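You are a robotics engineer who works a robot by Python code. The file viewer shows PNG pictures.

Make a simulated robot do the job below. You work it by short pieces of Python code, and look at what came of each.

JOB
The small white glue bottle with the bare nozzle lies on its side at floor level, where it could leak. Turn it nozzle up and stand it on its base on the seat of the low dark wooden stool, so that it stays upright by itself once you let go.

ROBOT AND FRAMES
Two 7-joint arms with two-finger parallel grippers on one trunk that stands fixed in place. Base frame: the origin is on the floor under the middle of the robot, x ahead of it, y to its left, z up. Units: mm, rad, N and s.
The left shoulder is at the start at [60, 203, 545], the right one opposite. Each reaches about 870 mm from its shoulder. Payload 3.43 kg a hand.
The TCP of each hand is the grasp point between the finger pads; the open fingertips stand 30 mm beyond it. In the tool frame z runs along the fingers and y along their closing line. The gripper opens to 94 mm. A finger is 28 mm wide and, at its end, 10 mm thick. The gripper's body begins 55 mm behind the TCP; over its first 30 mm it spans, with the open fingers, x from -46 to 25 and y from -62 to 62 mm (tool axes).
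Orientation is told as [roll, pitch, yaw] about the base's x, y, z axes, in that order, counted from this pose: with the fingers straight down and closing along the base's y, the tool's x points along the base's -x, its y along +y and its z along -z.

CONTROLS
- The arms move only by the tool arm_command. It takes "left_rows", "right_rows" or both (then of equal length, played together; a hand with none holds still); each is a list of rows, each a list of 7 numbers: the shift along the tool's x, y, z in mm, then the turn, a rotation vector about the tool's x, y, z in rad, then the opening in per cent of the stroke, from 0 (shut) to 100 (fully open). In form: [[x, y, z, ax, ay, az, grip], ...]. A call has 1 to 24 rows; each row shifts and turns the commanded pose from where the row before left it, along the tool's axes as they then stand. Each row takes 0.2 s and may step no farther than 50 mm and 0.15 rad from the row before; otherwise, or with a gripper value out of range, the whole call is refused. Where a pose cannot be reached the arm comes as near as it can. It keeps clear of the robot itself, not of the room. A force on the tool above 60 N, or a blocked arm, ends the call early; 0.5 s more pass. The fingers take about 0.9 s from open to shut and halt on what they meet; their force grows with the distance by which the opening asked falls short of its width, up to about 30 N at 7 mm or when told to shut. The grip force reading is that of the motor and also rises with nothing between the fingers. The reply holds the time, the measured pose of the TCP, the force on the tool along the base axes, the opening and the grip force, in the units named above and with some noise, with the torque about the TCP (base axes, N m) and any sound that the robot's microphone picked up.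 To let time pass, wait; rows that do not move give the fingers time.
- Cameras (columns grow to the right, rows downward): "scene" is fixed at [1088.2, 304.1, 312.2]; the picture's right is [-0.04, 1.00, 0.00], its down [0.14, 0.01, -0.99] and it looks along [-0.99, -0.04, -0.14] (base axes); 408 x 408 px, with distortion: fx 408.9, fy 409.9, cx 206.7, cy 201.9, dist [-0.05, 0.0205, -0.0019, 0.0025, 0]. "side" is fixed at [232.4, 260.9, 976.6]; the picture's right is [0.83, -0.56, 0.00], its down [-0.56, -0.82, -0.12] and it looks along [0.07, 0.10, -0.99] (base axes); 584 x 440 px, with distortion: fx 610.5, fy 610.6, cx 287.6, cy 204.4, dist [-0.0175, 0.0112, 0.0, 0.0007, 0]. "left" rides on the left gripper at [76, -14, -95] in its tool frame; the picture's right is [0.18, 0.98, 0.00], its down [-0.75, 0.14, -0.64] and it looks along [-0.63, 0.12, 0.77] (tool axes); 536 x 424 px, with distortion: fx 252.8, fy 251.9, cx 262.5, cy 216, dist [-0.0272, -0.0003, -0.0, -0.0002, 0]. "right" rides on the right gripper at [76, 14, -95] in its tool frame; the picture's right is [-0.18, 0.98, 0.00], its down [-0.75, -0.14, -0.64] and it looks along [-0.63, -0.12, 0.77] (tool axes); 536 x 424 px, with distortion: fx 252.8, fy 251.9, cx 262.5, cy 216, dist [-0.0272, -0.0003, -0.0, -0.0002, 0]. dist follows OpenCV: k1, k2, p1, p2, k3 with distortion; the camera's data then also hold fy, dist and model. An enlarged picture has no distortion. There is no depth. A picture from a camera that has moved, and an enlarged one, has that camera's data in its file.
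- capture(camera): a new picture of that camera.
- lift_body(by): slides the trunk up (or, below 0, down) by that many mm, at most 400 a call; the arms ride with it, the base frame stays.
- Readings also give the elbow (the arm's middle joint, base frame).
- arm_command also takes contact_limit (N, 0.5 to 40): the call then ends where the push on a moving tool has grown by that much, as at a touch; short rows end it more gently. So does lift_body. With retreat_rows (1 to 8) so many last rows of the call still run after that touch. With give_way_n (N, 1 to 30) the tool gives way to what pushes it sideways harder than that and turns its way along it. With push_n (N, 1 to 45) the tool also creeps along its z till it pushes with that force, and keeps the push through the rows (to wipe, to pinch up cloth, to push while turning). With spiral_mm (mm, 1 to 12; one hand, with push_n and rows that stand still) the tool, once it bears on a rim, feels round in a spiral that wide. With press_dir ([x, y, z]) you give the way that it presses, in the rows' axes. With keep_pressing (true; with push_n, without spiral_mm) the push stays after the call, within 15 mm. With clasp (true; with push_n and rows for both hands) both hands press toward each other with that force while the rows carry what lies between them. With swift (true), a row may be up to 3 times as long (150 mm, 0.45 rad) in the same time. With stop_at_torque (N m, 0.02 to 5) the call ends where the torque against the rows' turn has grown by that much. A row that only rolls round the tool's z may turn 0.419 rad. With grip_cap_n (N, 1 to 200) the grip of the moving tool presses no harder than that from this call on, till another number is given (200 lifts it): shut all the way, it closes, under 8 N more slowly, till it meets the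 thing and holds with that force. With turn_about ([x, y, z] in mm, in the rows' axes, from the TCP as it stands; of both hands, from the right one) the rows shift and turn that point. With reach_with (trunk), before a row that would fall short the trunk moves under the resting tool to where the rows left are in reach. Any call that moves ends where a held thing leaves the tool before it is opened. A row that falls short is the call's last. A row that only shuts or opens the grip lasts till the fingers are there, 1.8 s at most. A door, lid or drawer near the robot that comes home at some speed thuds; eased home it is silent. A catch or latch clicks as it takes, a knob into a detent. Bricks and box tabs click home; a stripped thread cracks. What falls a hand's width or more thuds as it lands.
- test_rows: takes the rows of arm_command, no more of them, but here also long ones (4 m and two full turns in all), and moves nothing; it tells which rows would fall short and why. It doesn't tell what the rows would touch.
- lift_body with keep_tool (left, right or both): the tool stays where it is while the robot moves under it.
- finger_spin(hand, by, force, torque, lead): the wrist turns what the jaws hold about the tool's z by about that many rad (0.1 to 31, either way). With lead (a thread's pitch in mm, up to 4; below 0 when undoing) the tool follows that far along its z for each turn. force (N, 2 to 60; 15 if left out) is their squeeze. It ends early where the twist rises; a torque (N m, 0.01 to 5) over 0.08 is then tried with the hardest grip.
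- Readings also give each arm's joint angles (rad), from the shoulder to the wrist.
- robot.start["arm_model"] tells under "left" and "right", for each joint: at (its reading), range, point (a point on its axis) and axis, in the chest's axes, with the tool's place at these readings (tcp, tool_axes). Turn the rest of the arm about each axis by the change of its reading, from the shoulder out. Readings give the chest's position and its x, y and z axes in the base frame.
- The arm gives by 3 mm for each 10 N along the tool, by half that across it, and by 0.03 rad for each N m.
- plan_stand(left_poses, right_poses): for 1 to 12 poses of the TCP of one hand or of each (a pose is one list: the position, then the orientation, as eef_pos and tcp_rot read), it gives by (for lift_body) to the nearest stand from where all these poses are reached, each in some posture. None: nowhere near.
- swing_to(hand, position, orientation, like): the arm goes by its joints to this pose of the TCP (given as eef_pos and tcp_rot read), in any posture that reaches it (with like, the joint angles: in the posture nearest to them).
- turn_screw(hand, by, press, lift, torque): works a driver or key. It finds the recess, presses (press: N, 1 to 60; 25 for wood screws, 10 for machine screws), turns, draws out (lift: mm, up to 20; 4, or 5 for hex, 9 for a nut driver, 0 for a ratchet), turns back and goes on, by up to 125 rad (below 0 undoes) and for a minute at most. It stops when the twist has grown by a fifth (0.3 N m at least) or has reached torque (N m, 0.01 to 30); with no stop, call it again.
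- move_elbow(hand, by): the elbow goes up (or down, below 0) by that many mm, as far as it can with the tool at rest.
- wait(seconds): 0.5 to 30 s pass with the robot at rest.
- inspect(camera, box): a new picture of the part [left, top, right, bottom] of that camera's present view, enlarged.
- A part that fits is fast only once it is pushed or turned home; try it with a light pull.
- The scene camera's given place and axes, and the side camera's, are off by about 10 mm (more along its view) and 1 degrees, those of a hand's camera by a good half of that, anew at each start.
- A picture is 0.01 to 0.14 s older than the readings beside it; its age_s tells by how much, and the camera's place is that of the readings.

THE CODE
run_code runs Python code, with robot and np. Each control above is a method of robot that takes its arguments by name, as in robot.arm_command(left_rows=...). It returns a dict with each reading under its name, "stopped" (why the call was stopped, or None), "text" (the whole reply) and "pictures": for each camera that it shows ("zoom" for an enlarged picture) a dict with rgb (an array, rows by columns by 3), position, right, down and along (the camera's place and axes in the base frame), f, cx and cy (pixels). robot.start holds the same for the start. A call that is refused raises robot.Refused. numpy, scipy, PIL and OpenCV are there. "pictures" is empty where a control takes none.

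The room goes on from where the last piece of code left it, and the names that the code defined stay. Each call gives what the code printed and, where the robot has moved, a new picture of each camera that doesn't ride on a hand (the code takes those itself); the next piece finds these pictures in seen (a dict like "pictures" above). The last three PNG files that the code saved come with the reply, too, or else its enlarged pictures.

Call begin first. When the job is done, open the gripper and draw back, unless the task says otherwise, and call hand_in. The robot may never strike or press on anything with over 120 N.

Request:
begin()

```text
The code runs in /workdir/runs/start0.
clock: 0.0
left_eef_pos: [183.8, 573.0, 343.0]
left_tcp_rot: [0.001, 0.002, 0.002]
left_ft_force: [-0.1, -0.2, 0.7]
left_wrist_torque: [-0.02, -0.02, 0.01]
left_grip_width: 94.2
left_grip_force: 0.0
left_joint angles: [1.121, 0.232, -0.124, 2.112, -0.185, 0.473, -1.084]
left_elbow: [106.3, 412.6, 814.8]
right_eef_pos: [528.7, 68.0, 287.4]
right_tcp_rot: [-0.002, 0.003, 0.0]
right_ft_force: [-0.6, -0.4, 0.4]
right_wrist_torque: [-0.01, -0.01, -0.02]
right_grip_width: 94.0
right_grip_force: 0.1
right_joint angles: [-0.644, 1.155, -0.271, 1.459, -0.086, 0.716, 0.581]
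right_elbow: [326.1, -61.8, 710.5]
trunk travel left (down, up): [-100.0, 150.0]
chest position: [1.2, 2.0, 545.1]
chest axes: [[1.0, 0.0, -0.002], [0.0, 1.0, -0.0021], [0.002, 0.0021, 1.0]]
at 0 s; pictures: scene, side
```

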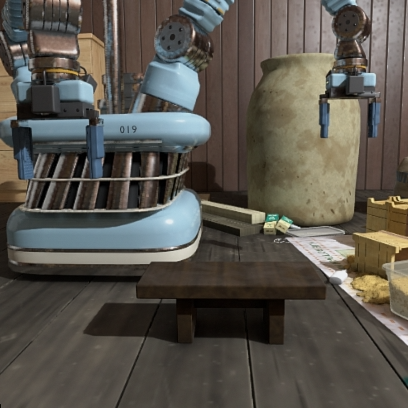

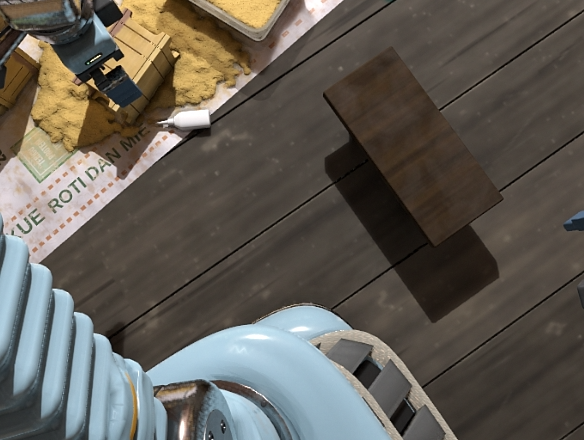

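```python
from PIL import Image
import cv2
print(robot.start.keys())
print(robot.start['arm_model'])
def save(p,name,scale=1):
    im=Image.fromarray(p['rgb'])
    if scale!=1: im=im.resize((int(im.width*scale),int(im.height*scale)),Image.LANCZOS)
    im.save(name)
z=robot.inspect(camera='side',box=[130,70,250,170]); zs=z['pictures']['zoom']; save(zs,'z1.png')
print({k:v for k,v in zs.items() if k!='rgb'})
l=robot.capture(camera='left'); lp=l['pictures']['left']; save(lp,'l.png',2)
print({k:v for k,v in lp.items() if k!='rgb'})
z=robot.inspect(camera='scene',box=[290,220,408,320]); save(z['pictures']['zoom'],'z2.png')
```

```text
dict_keys(['stopped', 'text', 'clock', 'left_eef_pos', 'left_tcp_rot', 'left_ft_force', 'left_wrist_torque', 'left_grip_width', 'left_grip_force', 'left_joint angles', 'left_elbow', 'right_eef_pos', 'right_tcp_rot', 'right_ft_force', 'right_wrist_torque', 'right_grip_width', 'right_grip_force', 'right_joint angles', 'right_elbow', 'trunk travel left (down, up)', 'chest position', 'chest axes', 'pictures', 'arm_model'])
{'left': {'at': [1.12033, 0.23178, -0.12322, 2.11255, -0.18588, 0.47281, -1.08402], 'range': [[-2.25147, 2.25147], [-1.46608, 2.05949], [-2.56563, 2.56563], [0.03491, 2.56563], [-2.86234, 2.86234], [-2.00713, 2.00713], [-3.00197, 3.00197]], 'point': [[59.2, 146.5, -150.6], [58.9, 201.7, 1.6], [69.0, 255.9, 88.6], [104.0, 411.2, 272.2], [134.8, 483.6, 198.6], [181.3, 570.9, 7.2], [181.5, 571.2, -62.8]], 'axis': [[-0.0019, 0.341, 0.9401], [-0.8999, 0.4094, -0.1503], [-0.0983, -0.5263, -0.8446], [-0.9453, 0.3146, -0.086], [-0.2157, -0.4055, 0.8883], [-0.8839, 0.4678, -0.0011], [-0.0031, -0.0034, 1.0]], 'slides': [False, False, False, False, False, False, False], 'tcp': [181.9, 571.6, -197.8], 'tool_axes': [[-1.0, 0.0, -0.0031], [0.0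, 1.0, 0.0034], [0.0031, 0.0034, -1.0]]}, 'right': {'at': [-0.6442, 1.15558, -0.27035, 1.4591, -0.08604, 0.71646, 0.58085], 'range': [[-2.25147, 2.25147], [-1.46608, 2.05949], [-2.56563, 2.56563], [0.03491, 2.56563], [-2.86234, 2.86234], [-2.00713, 2.00713], [-3.00197, 3.00197]], 'point': [[59.2, -148.1, -151.2], [58.9, -203.9, 0.8], [134.1, -165.1, 59.4], [326.9, -62.9, 166.3], [407.3, -13.7, 114.1], [526.1, 64.4, -47.7], [526.3, 64.6, -117.7]], 'axis': [[0.0019, 0.3448, -0.9387], [-0.6011, 0.7505, 0.2745], [0.7305, 0.3768, 0.5696], [-0.4927, 0.8683, 0.0576], [0.5514, 0.3627, -0.7513], [-0.5488, 0.836, 0.0008], [0.0031, 0.0031, -1.0]], 'slides': [False, False, False, False, False, False, False], 'tcp': [526.8, 65.0, -252.7], 'tool_axes': [[-1.0, 0.0, -0.0031], [0.0, 1.0, 0.0031], [0.0031, 0.0031, -1.0]]}}
{'position': array([232.4, 260.9, 976.6]), 'right': array([ 0.8251, -0.5649,  0.    ]), 'down': array([-0.5608, -0.8191, -0.1204]), 'along': array([ 0.068 ,  0.0993, -0.9927]), 'f': 2696.0, 'cx': 723.9, 'cy': 594.5, 'age_s': 0.098}
{'position': array([106.2, 558.6, 436. ]), 'right': array([-0.1851,  0.9827, -0.0012]), 'down': array([0.7534, 0.1427, 0.6419]), 'along': array([ 0.6309,  0.1178, -0.7669]), 'f': 252.8, 'cx': 262.5, 'cy': 216.0, 'fy': 251.9, 'dist': array([-0.0272, -0.0003, -0.    , -0.0002,  0.    ]), 'model': 'radial', 'age_s': 0.022}
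at 0 s; pictures: z1.png, l.png, z2.png
```

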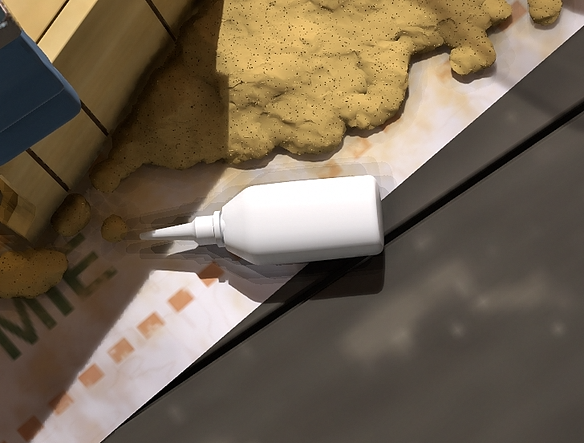

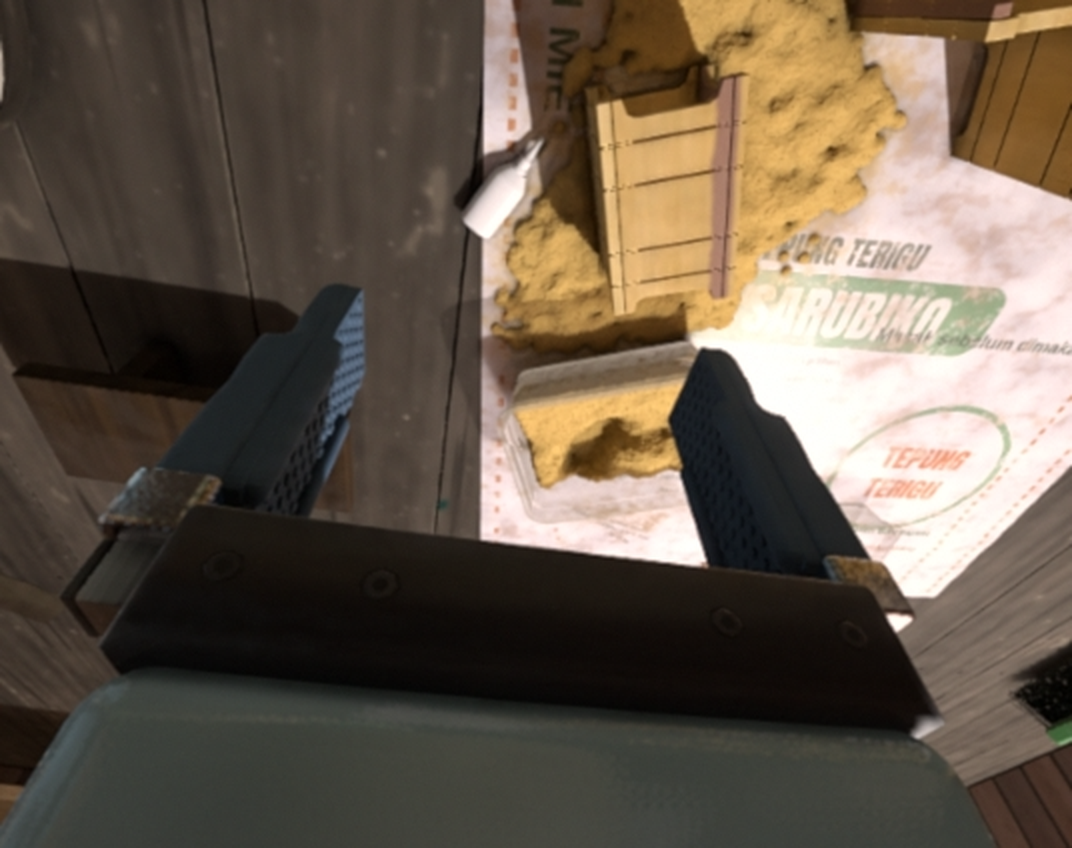

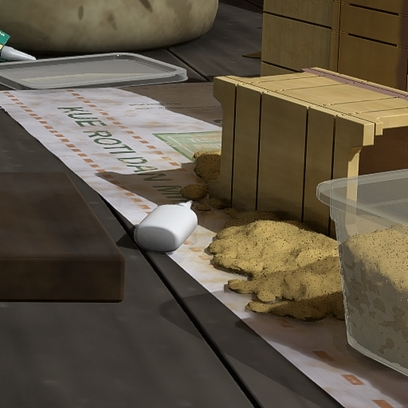

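```python
from scipy.spatial.transform import Rotation as Rot
def ray(p,u,v):
    fy=p.get('fy',p['f'])
    if 'dist' in p and p['dist'] is not None:
        K=np.array([[p['f'],0,p['cx']],[0,fy,p['cy']],[0,0,1]],float)
        x,y=cv2.undistortPoints(np.array([[[u,v]]],float),K,np.array(p['dist'],float))[0,0]
    else:
        x,y=(u-p['cx'])/p['f'],(v-p['cy'])/fy
    d=np.array(p['right'])*x+np.array(p['down'])*y+np.array(p['along'])
    return np.array(p['position'],float),d/np.linalg.norm(d)
def onz(p,u,v,z):
    o,d=ray(p,u,v); return o+d*(z-o[2])/d[2]
def tri(*rs):
    A=np.zeros((3,3));b=np.zeros(3)
    for o,d in rs:
        M=np.eye(3)-np.outer(d,d);A+=M;b+=M@o
    x=np.linalg.solve(A,b)
    return x,[round(float(np.linalg.norm(np.cross(x-o,d))),1) for o,d in rs]
def proj(p,X):
    X=np.array(X,float)-p['position']
    c=np.array([X@p['right'],X@p['down'],X@p['along']])
    x,y=c[0]/c[2],c[1]/c[2]
    if 'dist' in p:
        k1,k2,p1,p2,k3=p['dist'];r2=x*x+y*y
        s=1+k1*r2+k2*r2**2+k3*r2**3
        x,y=x*s+2*p1*x*y+p2*(r2+2*x*x),y*s+p1*(r2+2*y*y)+2*p2*x*y
    return np.array([p['cx']+p['f']*x,p['cy']+p.get('fy',p['f'])*y])
np.set_printoptions(precision=1,suppress=True)
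zc=z['pictures']['zoom']
print('tip',tri(ray(zs,140,236),ray(lp,271.5,70),ray(zc,191,203)))
print('base',tri(ray(zs,381,214),ray(lp,237,113),ray(zc,155,238)))
for n,(u,v) in dict(tip=(140,236),neck=(222,228),base=(381,214),b1=(372,176),b2=(380,254),s1=(255,186),s2=(260,265)).items(): print(n,onz(zs,u,v,12))
sd=robot.start['pictures']['side'];sc=robot.start['pictures']['scene']
for a,b in [((323,94),(313,262)),((392,46),(326,285)),((503,200),(136,285)),((434,246),(151,263))]:
    print(tri(ray(sd,*a),ray(sc,*b)))
z=robot.inspect(camera='scene',box=[120,230,340,360]); zst=z['pictures']['zoom'];save(zst,'z1.png',2)
z=robot.inspect(camera='side',box=[300,30,540,260]); zss=z['pictures']['zoom'];save(zss,'z2.png',2)
z=robot.inspect(camera='scene',box=[230,190,330,260]); save(z['pictures']['zoom'],'z3.png',2)
```

```text
tip (array([184.7, 584.2,  22.8]), [12.4, 12.0, 2.6])
base (array([258.3, 541.6,  21.8]), [15.4, 14.7, 4.3])
tip [196.7 587.4  12. ]
neck [223.1 572.9  12. ]
base [274.1 544.4  12. ]
b1 [279.3 558.2  12. ]
b2 [265.5 532.1  12. ]
s1 [241.8 579.3  12. ]
s2 [227.  553.5  12. ]
(array([425.5, 453.2, 115.2]), [1.8, 1.8])
(array([547.7, 449.4, 120.2]), [3.3, 3.3])
(array([547.3, 181.5, 115.9]), [2.5, 2.5])
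(array([428.9, 182.9, 111.9]), [1.6, 1.6])
at 0 s; pictures: z1.png, z2.png, z3.png
```

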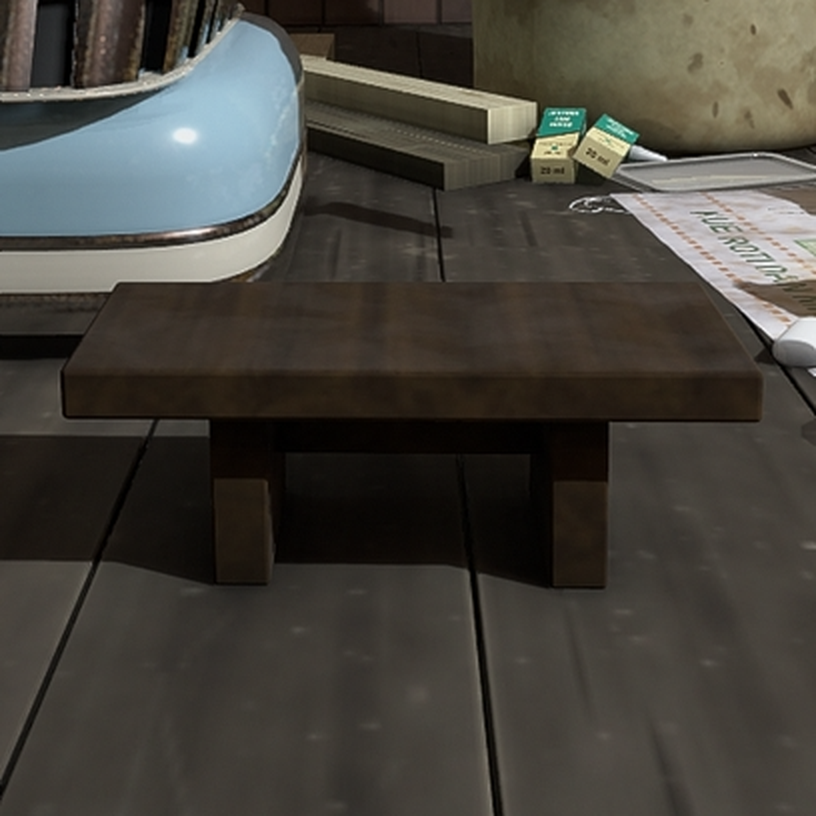

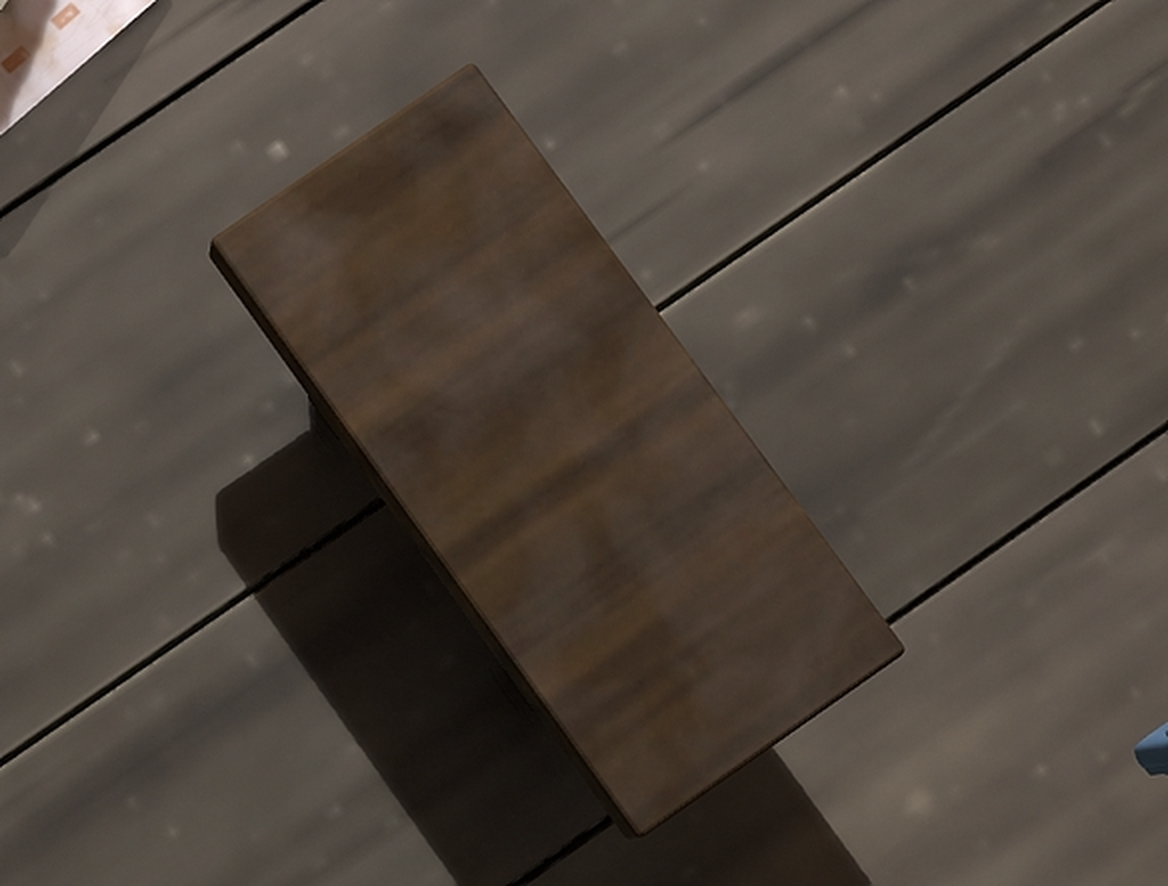

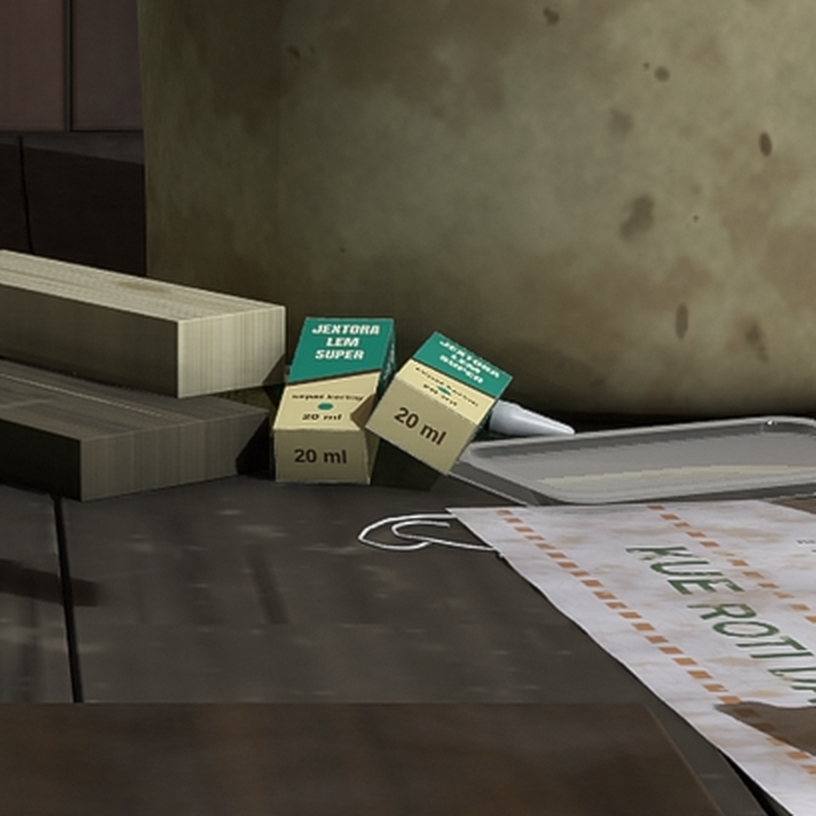

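```python
R0=np.diag([-1.,1.,-1.])
def Rm(rpy): return Rot.from_euler('xyz',rpy).as_matrix()@R0
def rpy_of(R): return Rot.from_matrix(R@R0.T).as_euler('xyz')
last=robot.start
def pose(r=None):
    r=r or last
    return np.array(r['left_eef_pos'],float),Rm(r['left_tcp_rot'])
def mkrows(p0,Ra,p1,Rb,grip,step=30,astep=0.1,nmin=1):
    rv=Rot.from_matrix(Ra.T@Rb).as_rotvec()
    n=int(max(nmin,np.ceil(np.linalg.norm(p1-p0)/step),np.ceil(np.linalg.norm(rv)/astep)))
    rows=[];R=Ra.copy()
    for i in range(n):
        d=R.T@((p1-p0)/n)
        rows.append([*map(float,d),*map(float,rv/n),float(grip)])
        R=R@Rot.from_rotvec(rv/n).as_matrix()
    return rows
def show(r):
    print('stopped',r['stopped'],'pos',np.round(r['left_eef_pos'],1),'rot',[round(float(x),3) for x in r['left_tcp_rot']],'F',r['left_ft_force'],'w',r['left_grip_width'],'gf',r['left_grip_force'])
    print(' q',[round(float(x),2) for x in r['left_joint angles']],'elbow',r['left_elbow'],'chest',r['chest position'])
def move(p1,Rb,grip,step=30,astep=0.1,nmin=1,**kw):
    global last
    p0,Ra=pose()
    rows=mkrows(p0,Ra,np.array(p1,float),Rb,grip,step,astep,nmin)
    for i in range(0,len(rows),24):
        last=robot.arm_command(left_rows=rows[i:i+24],**kw)
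        if last['stopped']: break
    show(last); return last
def test(p1,Rb,grip=100):
    p0,Ra=pose()
    rows=mkrows(p0,Ra,np.array(p1,float),Rb,grip,50,0.15)
    print(robot.test_rows(left_rows=rows)['text'])
Ra=Rm([0,0,np.radians(-29)])
test([250,555,200],Ra)
r=move([250,555,200],Ra,100)
print(r['text'])
p1=robot.capture(camera='left')['pictures']['left'];save(p1,'l.png',2)
```

```text
every row is in reach
stopped None pos [253.3 554.3 203.9] rot [-0.002, -0.003, -0.506] F [-0.3, 0.0, 0.0] w 94.2 gf 0.0
 q [1.0, 0.64, -0.12, 1.98, -0.4, 0.22, -1.21] elbow [182.1, 479.3, 712.4] chest [1.4, 2.1, 545.1]
clock: 2.5
left_eef_pos: [253.3, 554.3, 203.9]
left_tcp_rot: [-0.002, -0.003, -0.506]
left_ft_force: [-0.3, 0.0, 0.0]
left_wrist_torque: [-0.02, 0.02, 0.0]
left_grip_width: 94.2
left_grip_force: 0.0
left_joint angles: [1.004, 0.644, -0.117, 1.984, -0.403, 0.22, -1.213]
left_elbow: [182.1, 479.3, 712.4]
right_eef_pos: [529.1, 68.4, 287.8]
right_tcp_rot: [-0.002, 0.003, 0.0]
right_ft_force: [0.0, -0.7, 0.2]
right_wrist_torque: [0.02, 0.03, 0.02]
right_grip_width: 94.0
right_grip_force: 0.1
right_joint angles: [-0.644, 1.155, -0.271, 1.456, -0.086, 0.721, 0.581]
right_elbow: [326.1, -61.8, 710.5]
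left joints allow a turn about the tool's z of: [2.443, -5.585]
trunk travel left (down, up): [-100.0, 150.0]
chest position: [1.4, 2.1, 545.1]
chest axes: [[1.0, 0.0, -0.0023], [0.0, 1.0, -0.0022], [0.0023, 0.0022, 1.0]]
at 3 s; pictures: scene, side, l.png
```

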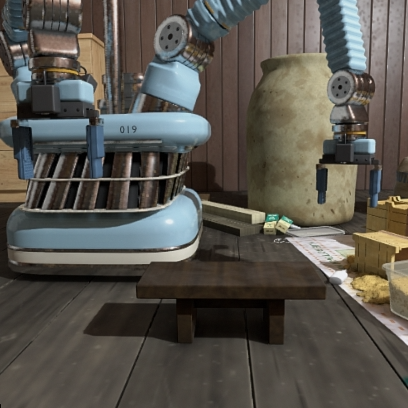

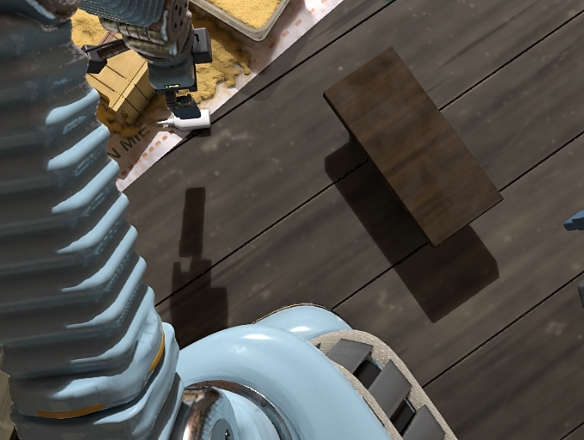

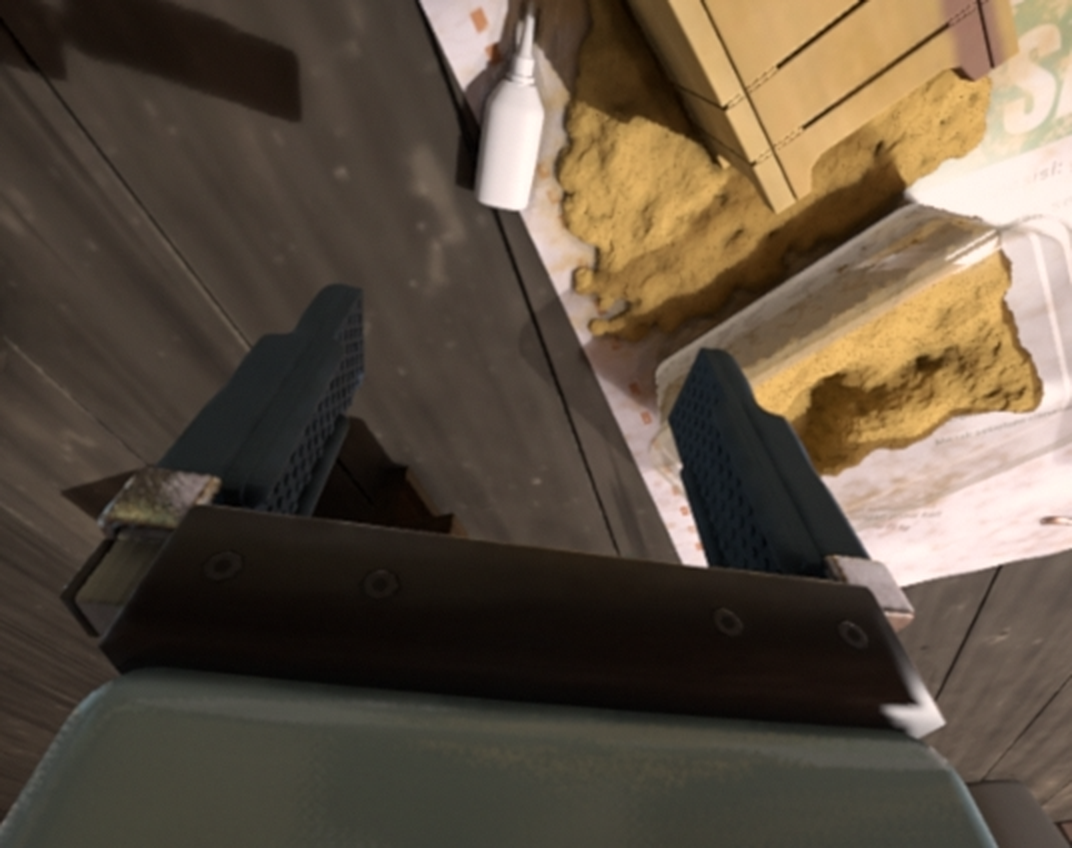

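```python
def zoomon(X,half=60,cam='left'):
    p=robot.capture(camera=cam)['pictures'][cam]
    u,v=proj(p,X)
    H,W=p['rgb'].shape[:2]
    hw=half*W/H
    u=min(max(u,hw),W-hw);v=min(max(v,half),H-half)
    zz=robot.inspect(camera=cam,box=[int(u-hw),int(v-half),int(u+hw),int(v+half)])['pictures']['zoom']
    return p,zz
p1,z1=zoomon([235,560,10],65);save(z1,'z1.png',2)
r=move([190,560,160],Ra,100)
p2,z2=zoomon([235,560,10],65);save(z2,'z2.png',2);save(p2,'l.png',2)
```

```text
stopped None pos [187.4 559.9 159.9] rot [0.001, -0.001, -0.509] F [-0.2, -0.3, -0.8] w 94.2 gf 0.1
 q [1.17, 0.73, -0.11, 2.0, -0.46, 0.08, -1.29] elbow [155.2, 504.8, 679.6] chest [1.3, 2.2, 545.2]
at 4 s; pictures: scene, side, z1.png, z2.png, l.png
```

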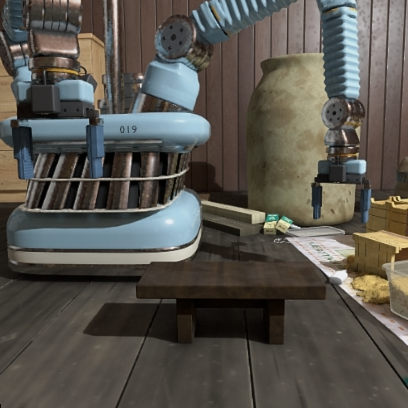

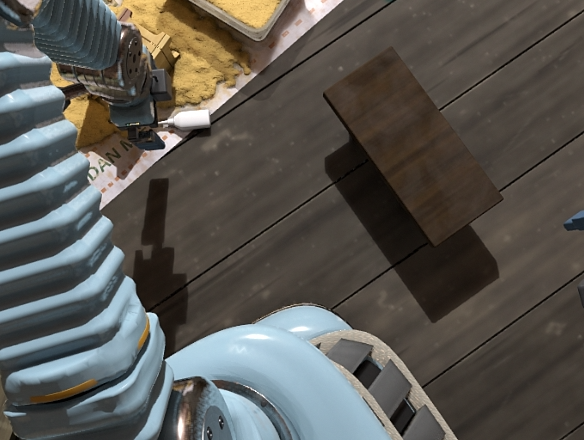

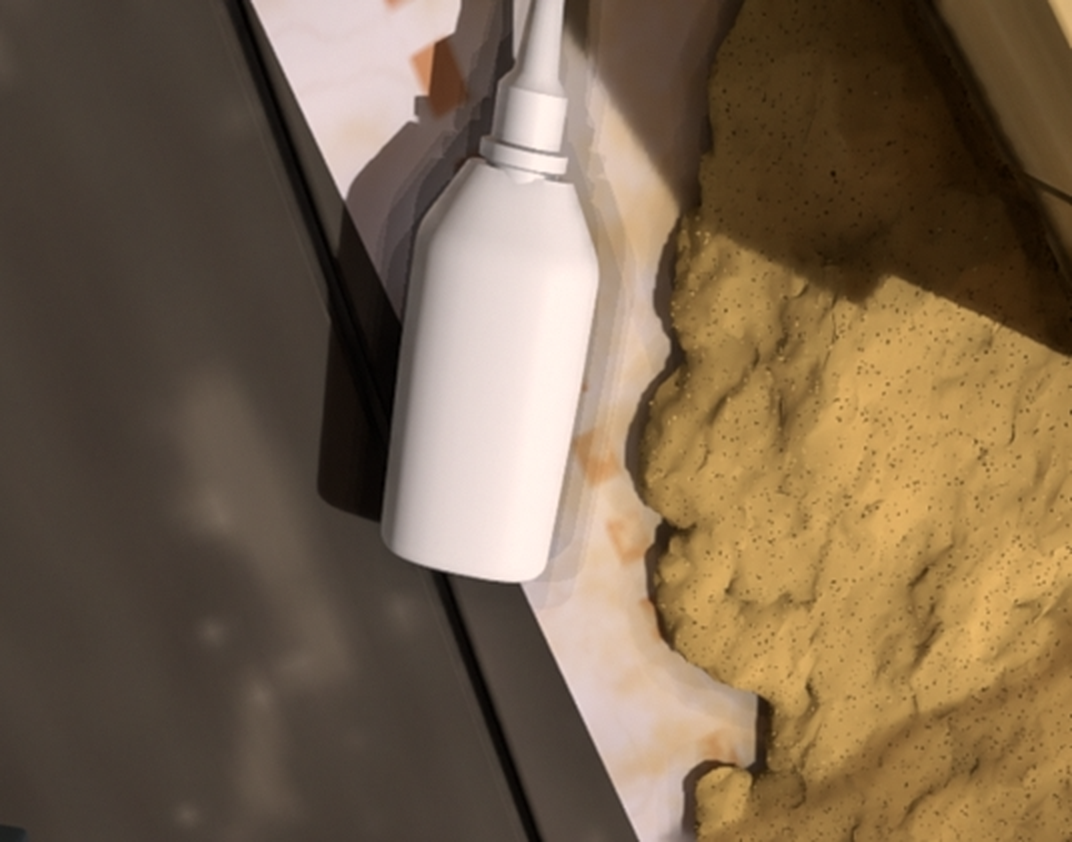

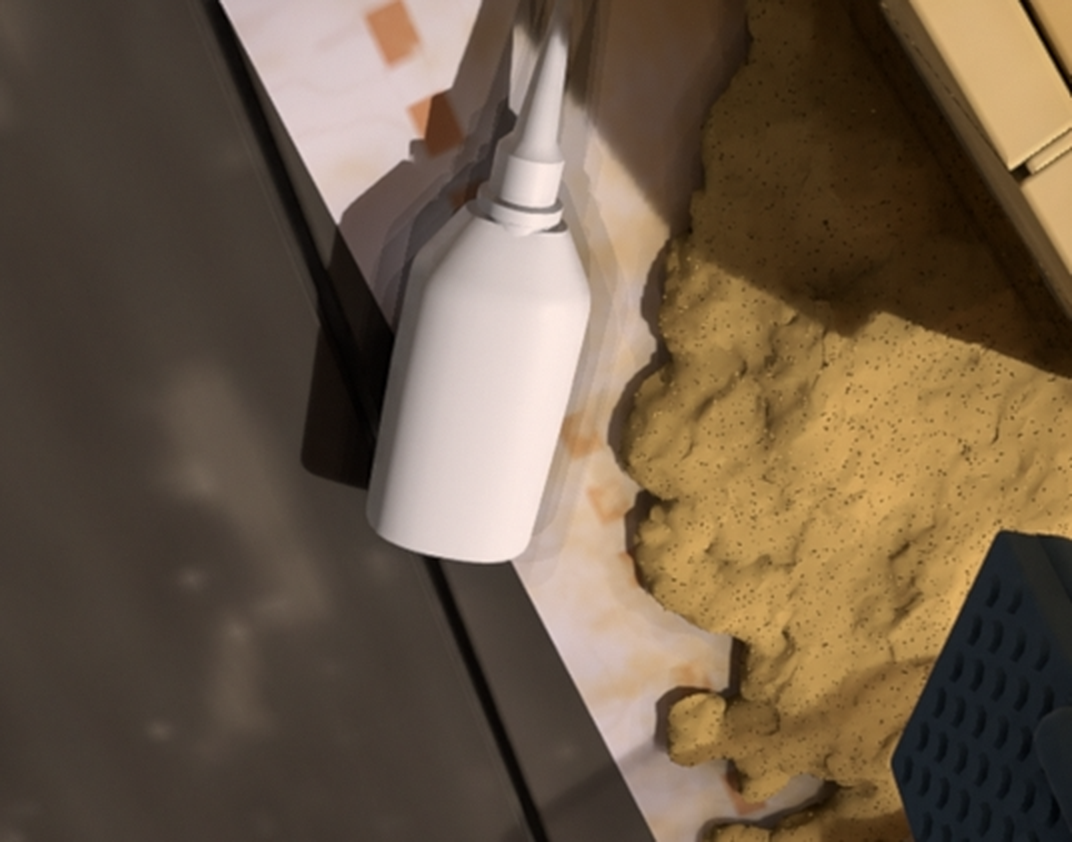

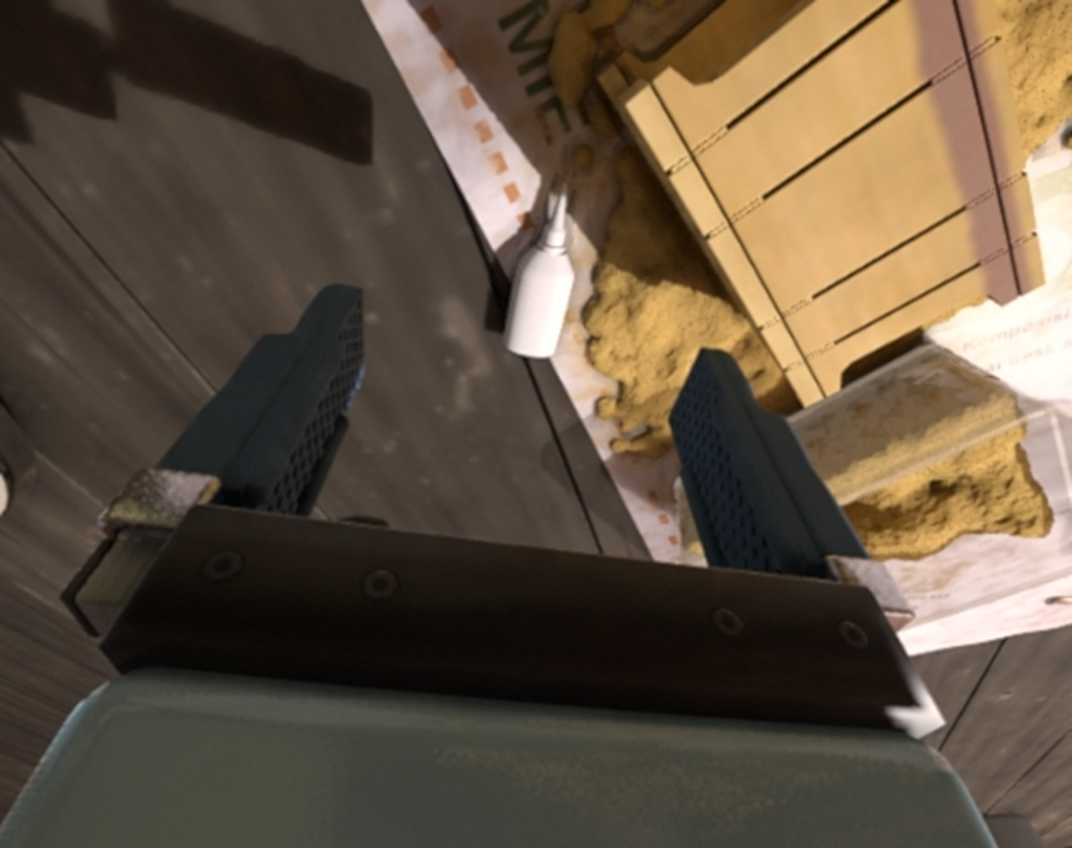

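```python
h=lambda p,u,v: ray(p,(u-0.5)/2,(v-0.5)/2)
for n,a,b in [('spot1',(212,632),(191,578)),('spot2',(188,815),(159,730)),('orange',(440,78),(436,123)),('collar',(533,93),(537,160)),('bl',(385,540),(368,512)),('br',(545,570),(528,545)),('shoulder r',(598,265),(589,297)),('shoulder l',(415,240),(410,290)),('paperedge',(523,583),(512,561))]:
    print(n,tri(h(z1,*a),h(z2,*b)))
for n,c,a,b in [('model near far corner',(619,314),(779,212),(812,412)),('model corner robot side',(597,103),None,(620,103)),('model back',(737,75),None,None),('tip',(543,140),(531,14),(565,188))]:
    rs=[h(lp,*c)]
    if a: rs.append(h(p1,*a))
    if b: rs.append(h(p2,*b))
    if len(rs)>1: print(n,tri(*rs))
P,R=pose()
for s in (-1,1):
    for x in (-7,0,7):
        print(s,x,proj(p2,P+R@np.array([x,s*47.1,30]))*2)
zf=robot.inspect(camera='left',box=[110,110,430,363])['pictures']['zoom'];save(zf,'z1.png',2)
z=robot.inspect(camera='scene',box=[320,255,370,305]); zb=z['pictures']['zoom'];save(zb,'z2.png',2)
z=robot.inspect(camera='scene',box=[295,140,385,230]); zg=z['pictures']['zoom'];save(zg,'z3.png',2)
```

```text
spot1 (array([248.9, 491.5,  -0.3]), [1.0, 1.0])
spot2 (array([279. , 471.4,  -0. ]), [1.1, 1.1])
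orange (array([186.9, 559.6,  -1.2]), [1.0, 1.0])
collar (array([192.4, 573. ,  12.7]), [0.6, 0.6])
bl (array([242.9, 528.5,   6.1]), [1.0, 1.0])
br (array([254.9, 553.7,  11.4]), [0.9, 0.9])
shoulder r (array([215.6, 575.2,  11. ]), [1.0, 1.0])
shoulder l (array([202.9, 550.4,  18.3]), [1.2, 1.2])
paperedge (array([254.7, 550.2,  15.4]), [0.5, 0.5])
model near far corner (array([262.9, 654.3,  96.4]), [3.3, 1.7, 1.6])
model corner robot side (array([133.2, 599.9, 124.5]), [1.6, 1.6])
tip (array([176.8, 582.6,   2.7]), [2.4, 1.1, 1.5])
-1 -7 [364.5 359.1]
-1 0 [364.2 338. ]
-1 7 [363.9 315.5]
1 -7 [675.3 407.8]
1 0 [683.9 389.6]
1 7 [693.  370.4]
at 4 s; pictures: z1.png, z2.png, z3.png
```

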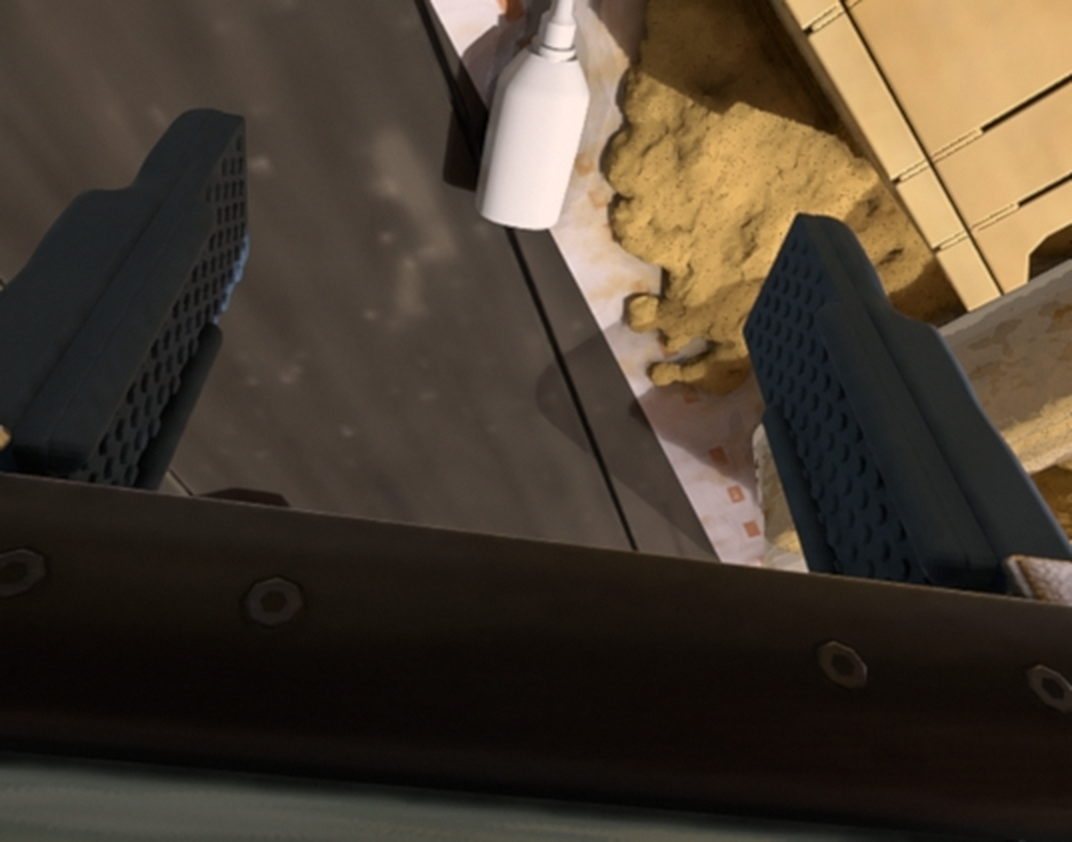

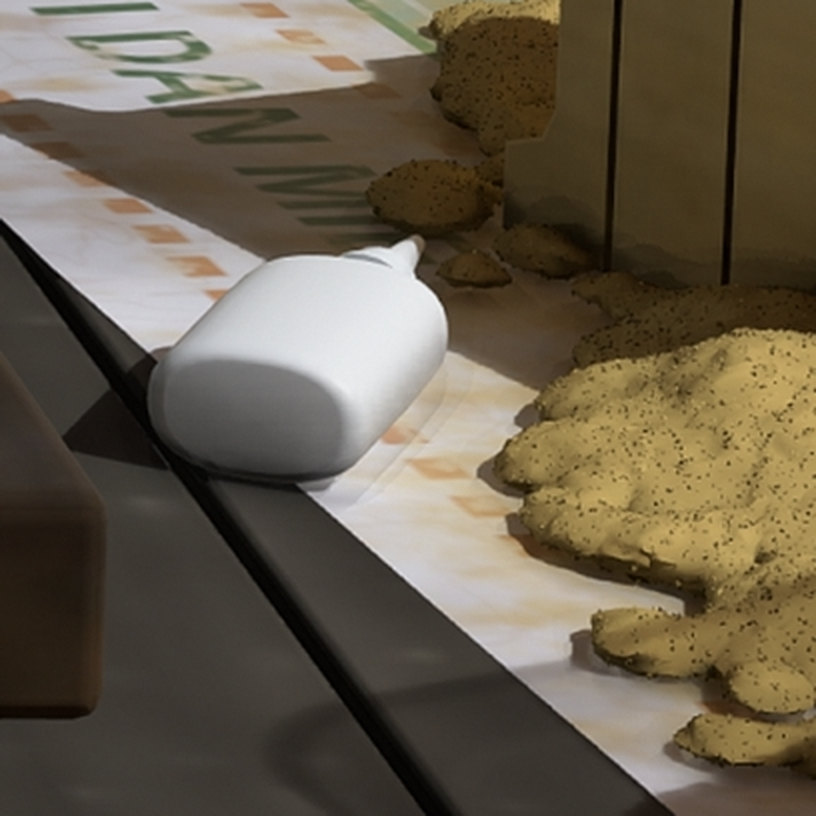

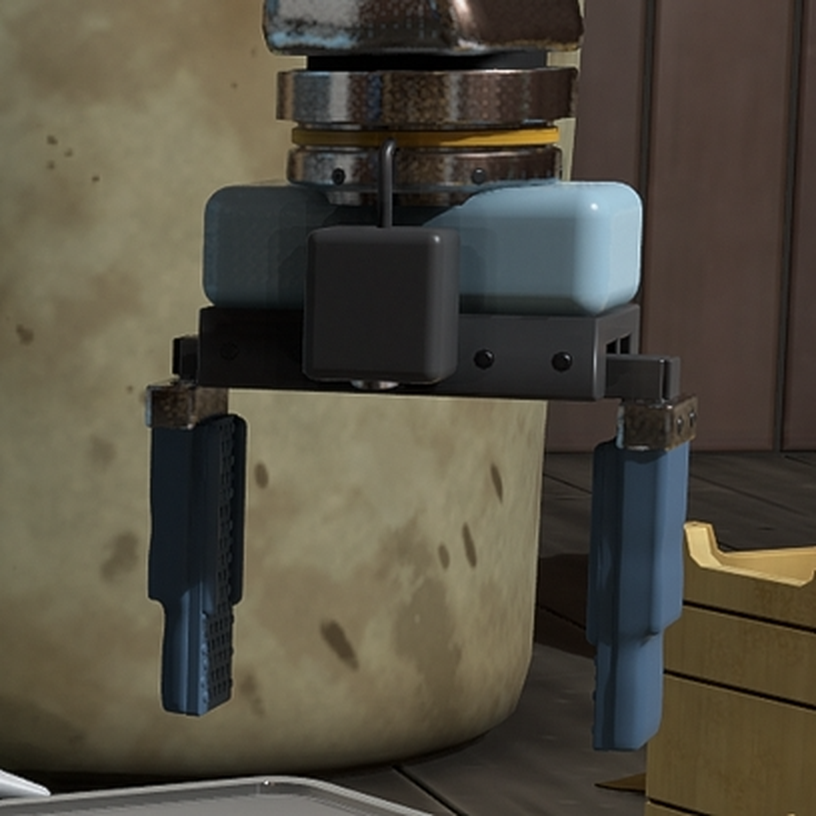

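```python
z=robot.inspect(camera='scene',box=[330,215,408,300]); zm=z['pictures']['zoom'];save(zm,'z1.png',2)
for zz in (80,90,100):
    print(zz,[onz(p2,u/2,v/2,zz) for u,v in [(620,103),(812,412),(670,172),(760,330)]],[onz(lp,u/2,v/2,zz) for u,v in [(597,103),(619,314)]],[onz(p1,u/2,v/2,zz) for u,v in [(779,212),(725,108),(752,165)]])
print('foot',onz(p2,597/2,75/2,0),onz(p2,597/2,75/2,20))
for n,(u,v) in dict(heap1=(630,455),heap2=(665,300),heap3=(640,545),heap4=(695,200)).items(): print(n,onz(z2,u/2,v/2,2))
for zi,pts in ((z1,[(385,540),(545,570),(415,240),(598,265),(524,160)]),(z2,[(368,512),(528,545),(410,290),(589,297),(521,212),(558,28)])):
    print([onz(zi,u/2,v/2,9) for u,v in pts])
yaw=np.radians(-29.5)
def Rt(th,yaw): # th: lean of the fingers forward from straight down
    return Rm([0,-th,yaw])
th=np.radians(20)
print(Rt(th,yaw))
print(robot.plan_stand(left_poses=[[215,560,35,*rpy_of(Rt(th,yaw))],[470,350,155,*rpy_of(Rt(np.radians(70),yaw))]])['text'])
```

```text
80 [array([139.8, 603.6,  80. ]), array([279.7, 660.4,  80. ]), array([163.2, 614.8,  80. ]), array([230.5, 639.8,  80. ])] [array([137.8, 608. ,  80. ]), array([268.9, 662.3,  80. ])] [array([271.3, 659.1,  80. ]), array([226.4, 641. ,  80. ]), array([249.4, 649.4,  80. ])]
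90 [array([138.2, 602.4,  90. ]), array([270.1, 656. ,  90. ]), array([160.3, 613. ,  90. ]), array([223.7, 636.6,  90. ])] [array([137. , 606.6,  90. ]), array([264.3, 659.4,  90. ])] [array([267. , 655.5,  90. ]), array([224.2, 638.2,  90. ]), array([246.1, 646.2,  90. ])]
100 [array([136.6, 601.3, 100. ]), array([260.5, 651.6, 100. ]), array([157.4, 611.2, 100. ]), array([216.9, 633.3, 100. ])] [array([136.1, 605.2, 100. ]), array([259.8, 656.5, 100. ])] [array([262.7, 651.9, 100. ]), array([222. , 635.4, 100. ]), array([242.8, 643. , 100. ])]
foot [139.5 605.9   0. ] [137.4 604.1  20. ]
heap1 [248.9 573.3   2. ]
heap2 [223.8 585.4   2. ]
heap3 [266.9 570.7   2. ]
heap4 [209.6 593.5   2. ]
[array([242.5, 530. ,   9. ]), array([255.8, 554.4,   9. ]), array([204. , 550.6,   9. ]), array([216. , 576.2,   9. ]), array([199.8, 569.7,   9. ])]
[array([241.4, 528.2,   9. ]), array([256.4, 552.5,   9. ]), array([206.5, 547.9,   9. ]), array([216.5, 574.2,   9. ]), array([200.3, 567.8,   9. ]), array([177.1, 580.1,   9. ])]
[[-0.8  0.5  0.3]
 [ 0.5  0.9 -0.2]
 [-0.3  0.  -0.9]]
by: 0.0
at 4 s; pictures: scene, side, z1.png
```

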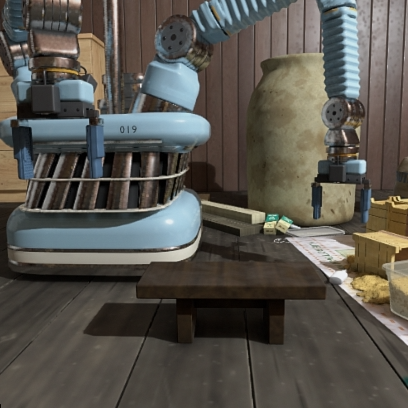

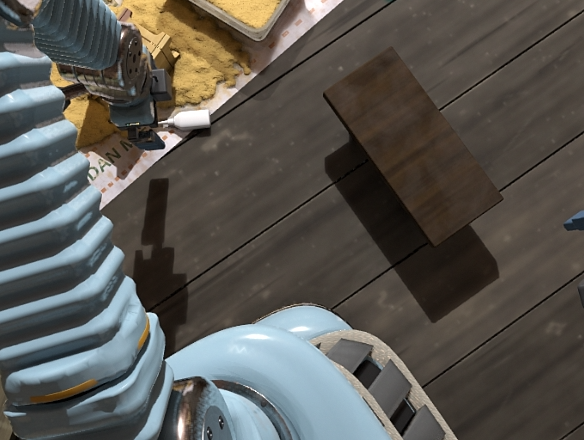

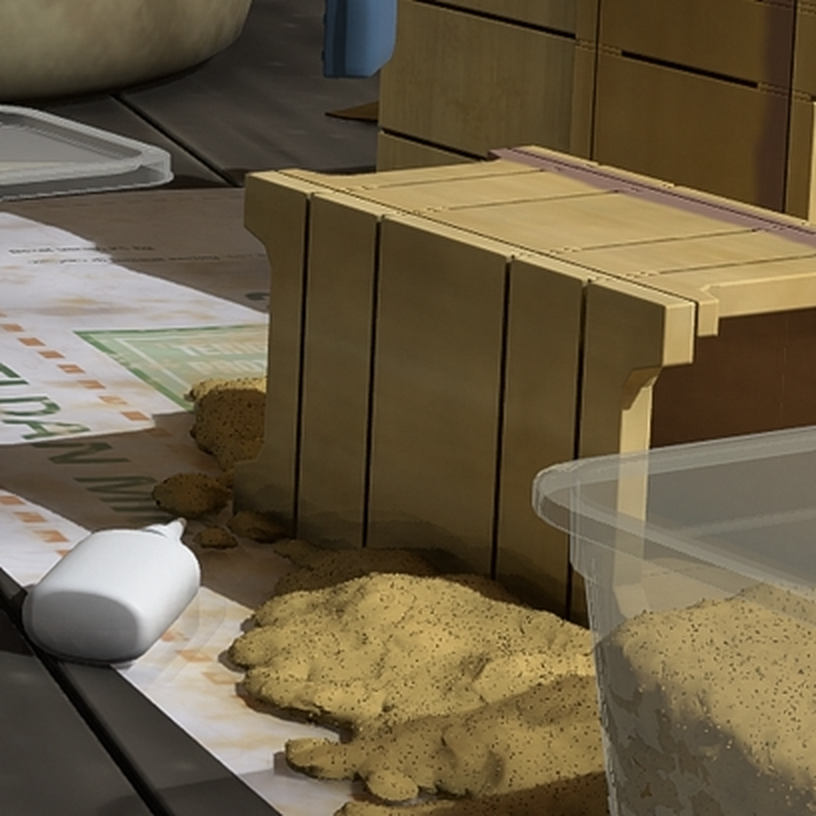

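```python
r=move([230,520,190],Rm([0,0,np.radians(-78)]),42)
P,R=pose()
u,v=proj(sc,P+R@np.array([20,0,-60]))
z=robot.inspect(camera='scene',box=[int(u-55),int(v-55),int(u+55),int(v+55)]); zg=z['pictures']['zoom']
im=cv2.resize(zg['rgb'],None,fx=2,fy=2,interpolation=cv2.INTER_CUBIC)
for q in [(0,0,0),(0,0,30),(76,-14,-95),(-46,0,-55),(25,0,-55)]:
    a=proj(zg,P+R@np.array(q))*2; cv2.circle(im,(int(a[0]),int(a[1])),4,(255,0,0),-1);print(q,a)
Image.fromarray(im).save('z1.png')
```

```text
stopped None pos [230.  521.3 187.3] rot [-0.003, 0.002, -1.362] F [0.0, -0.6, -1.3] w 39.2 gf 0.0
 q [0.99, 0.66, -0.15, 2.11, -0.84, 0.09, -1.63] elbow [186.2, 479.7, 707.1] chest [1.4, 2.1, 545.1]
(0, 0, 0) [337.9 623.7]
(0, 0, 30) [333.6 726.9]
(76, -14, -95) [575.1 285.8]
(-46, 0, -55) [192.6 434.3]
(25, 0, -55) [428.2 430.3]
at 6 s; pictures: scene, side, z1.png
```

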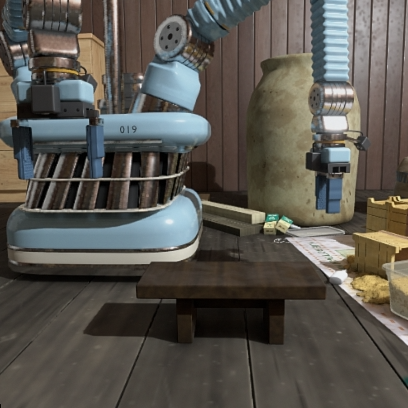

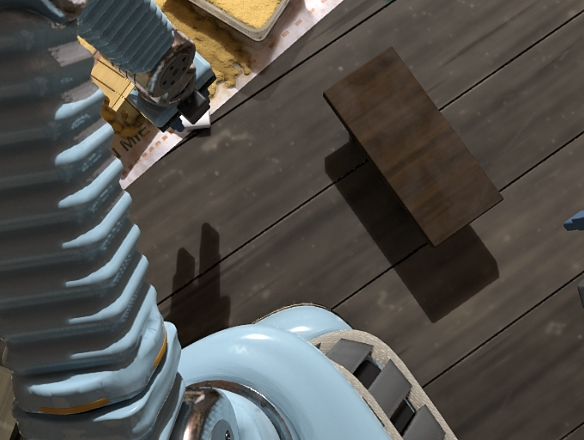

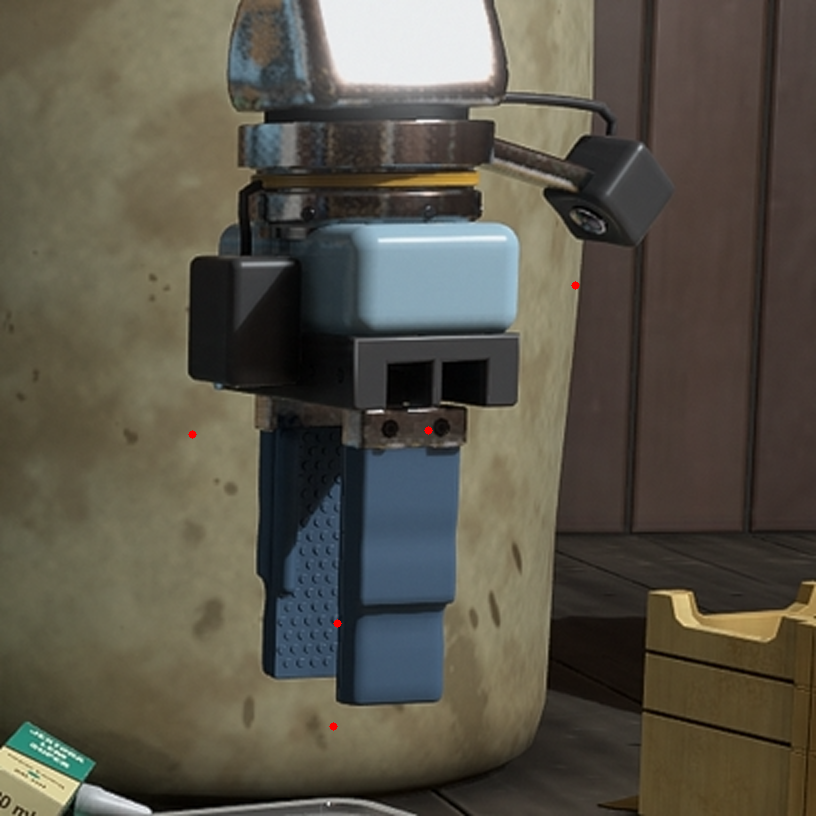

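```python
B=np.array([249.,540.8,0]);hd=np.radians(151)
a=np.array([np.cos(hd),np.sin(hd),0]);n=np.array([np.sin(hd),-np.cos(hd),0]);up=np.array([0,0,1.])
th=np.radians(12);yaw=hd-np.pi
Rg=Rt(th,yaw)
Ts=28;Th=5
G=B+a*Ts+up*Th-Rg[:,2]*30-n*1.0
print(G,n,Rg[:,1])
print('robot base corner',onz(sd,350,330,100),onz(sd,300,305,100))
r=move(G+up*130,Rg,42)
r=move(G+up*55,Rg,42,step=15)
r=move(G+up*55,Rg,42,nmin=2)
P,R=pose()
p3,z3=zoomon(B+a*30+up*20,95);save(z3,'z1.png',2)
```

```text
[218.6 556.5  34.3] [0.5 0.9 0. ] [ 0.5  0.9 -0. ]
robot base corner [264.2 151.4 100. ] [225.7 220.1 100. ]
stopped None pos [218.2 555.7 164.2] rot [0.0, -0.209, -0.503] F [0.2, -0.9, 0.5] w 39.2 gf 0.0
 q [1.52, 0.76, 0.29, 1.96, -0.43, 0.18, -1.46] elbow [85.5, 526.5, 670.7] chest [1.2, 2.1, 545.1]
stopped None pos [217.2 556.1  91.8] rot [0.0, -0.209, -0.503] F [-0.3, 0.0, 0.2] w 39.2 gf 0.0
 q [1.48, 0.96, 0.23, 1.81, -0.46, 0.12, -1.46] elbow [99.3, 542.4, 600.1] chest [1.2, 2.2, 545.1]
stopped None pos [219.9 557.   86.5] rot [-0.002, -0.211, -0.512] F [0.1, -0.8, -0.5] w 39.2 gf 0.0
 q [1.48, 0.97, 0.23, 1.8, -0.47, 0.12, -1.46] elbow [96.3, 541.4, 596.8] chest [1.2, 2.2, 545.1]
at 10 s; pictures: scene, side, z1.png
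```

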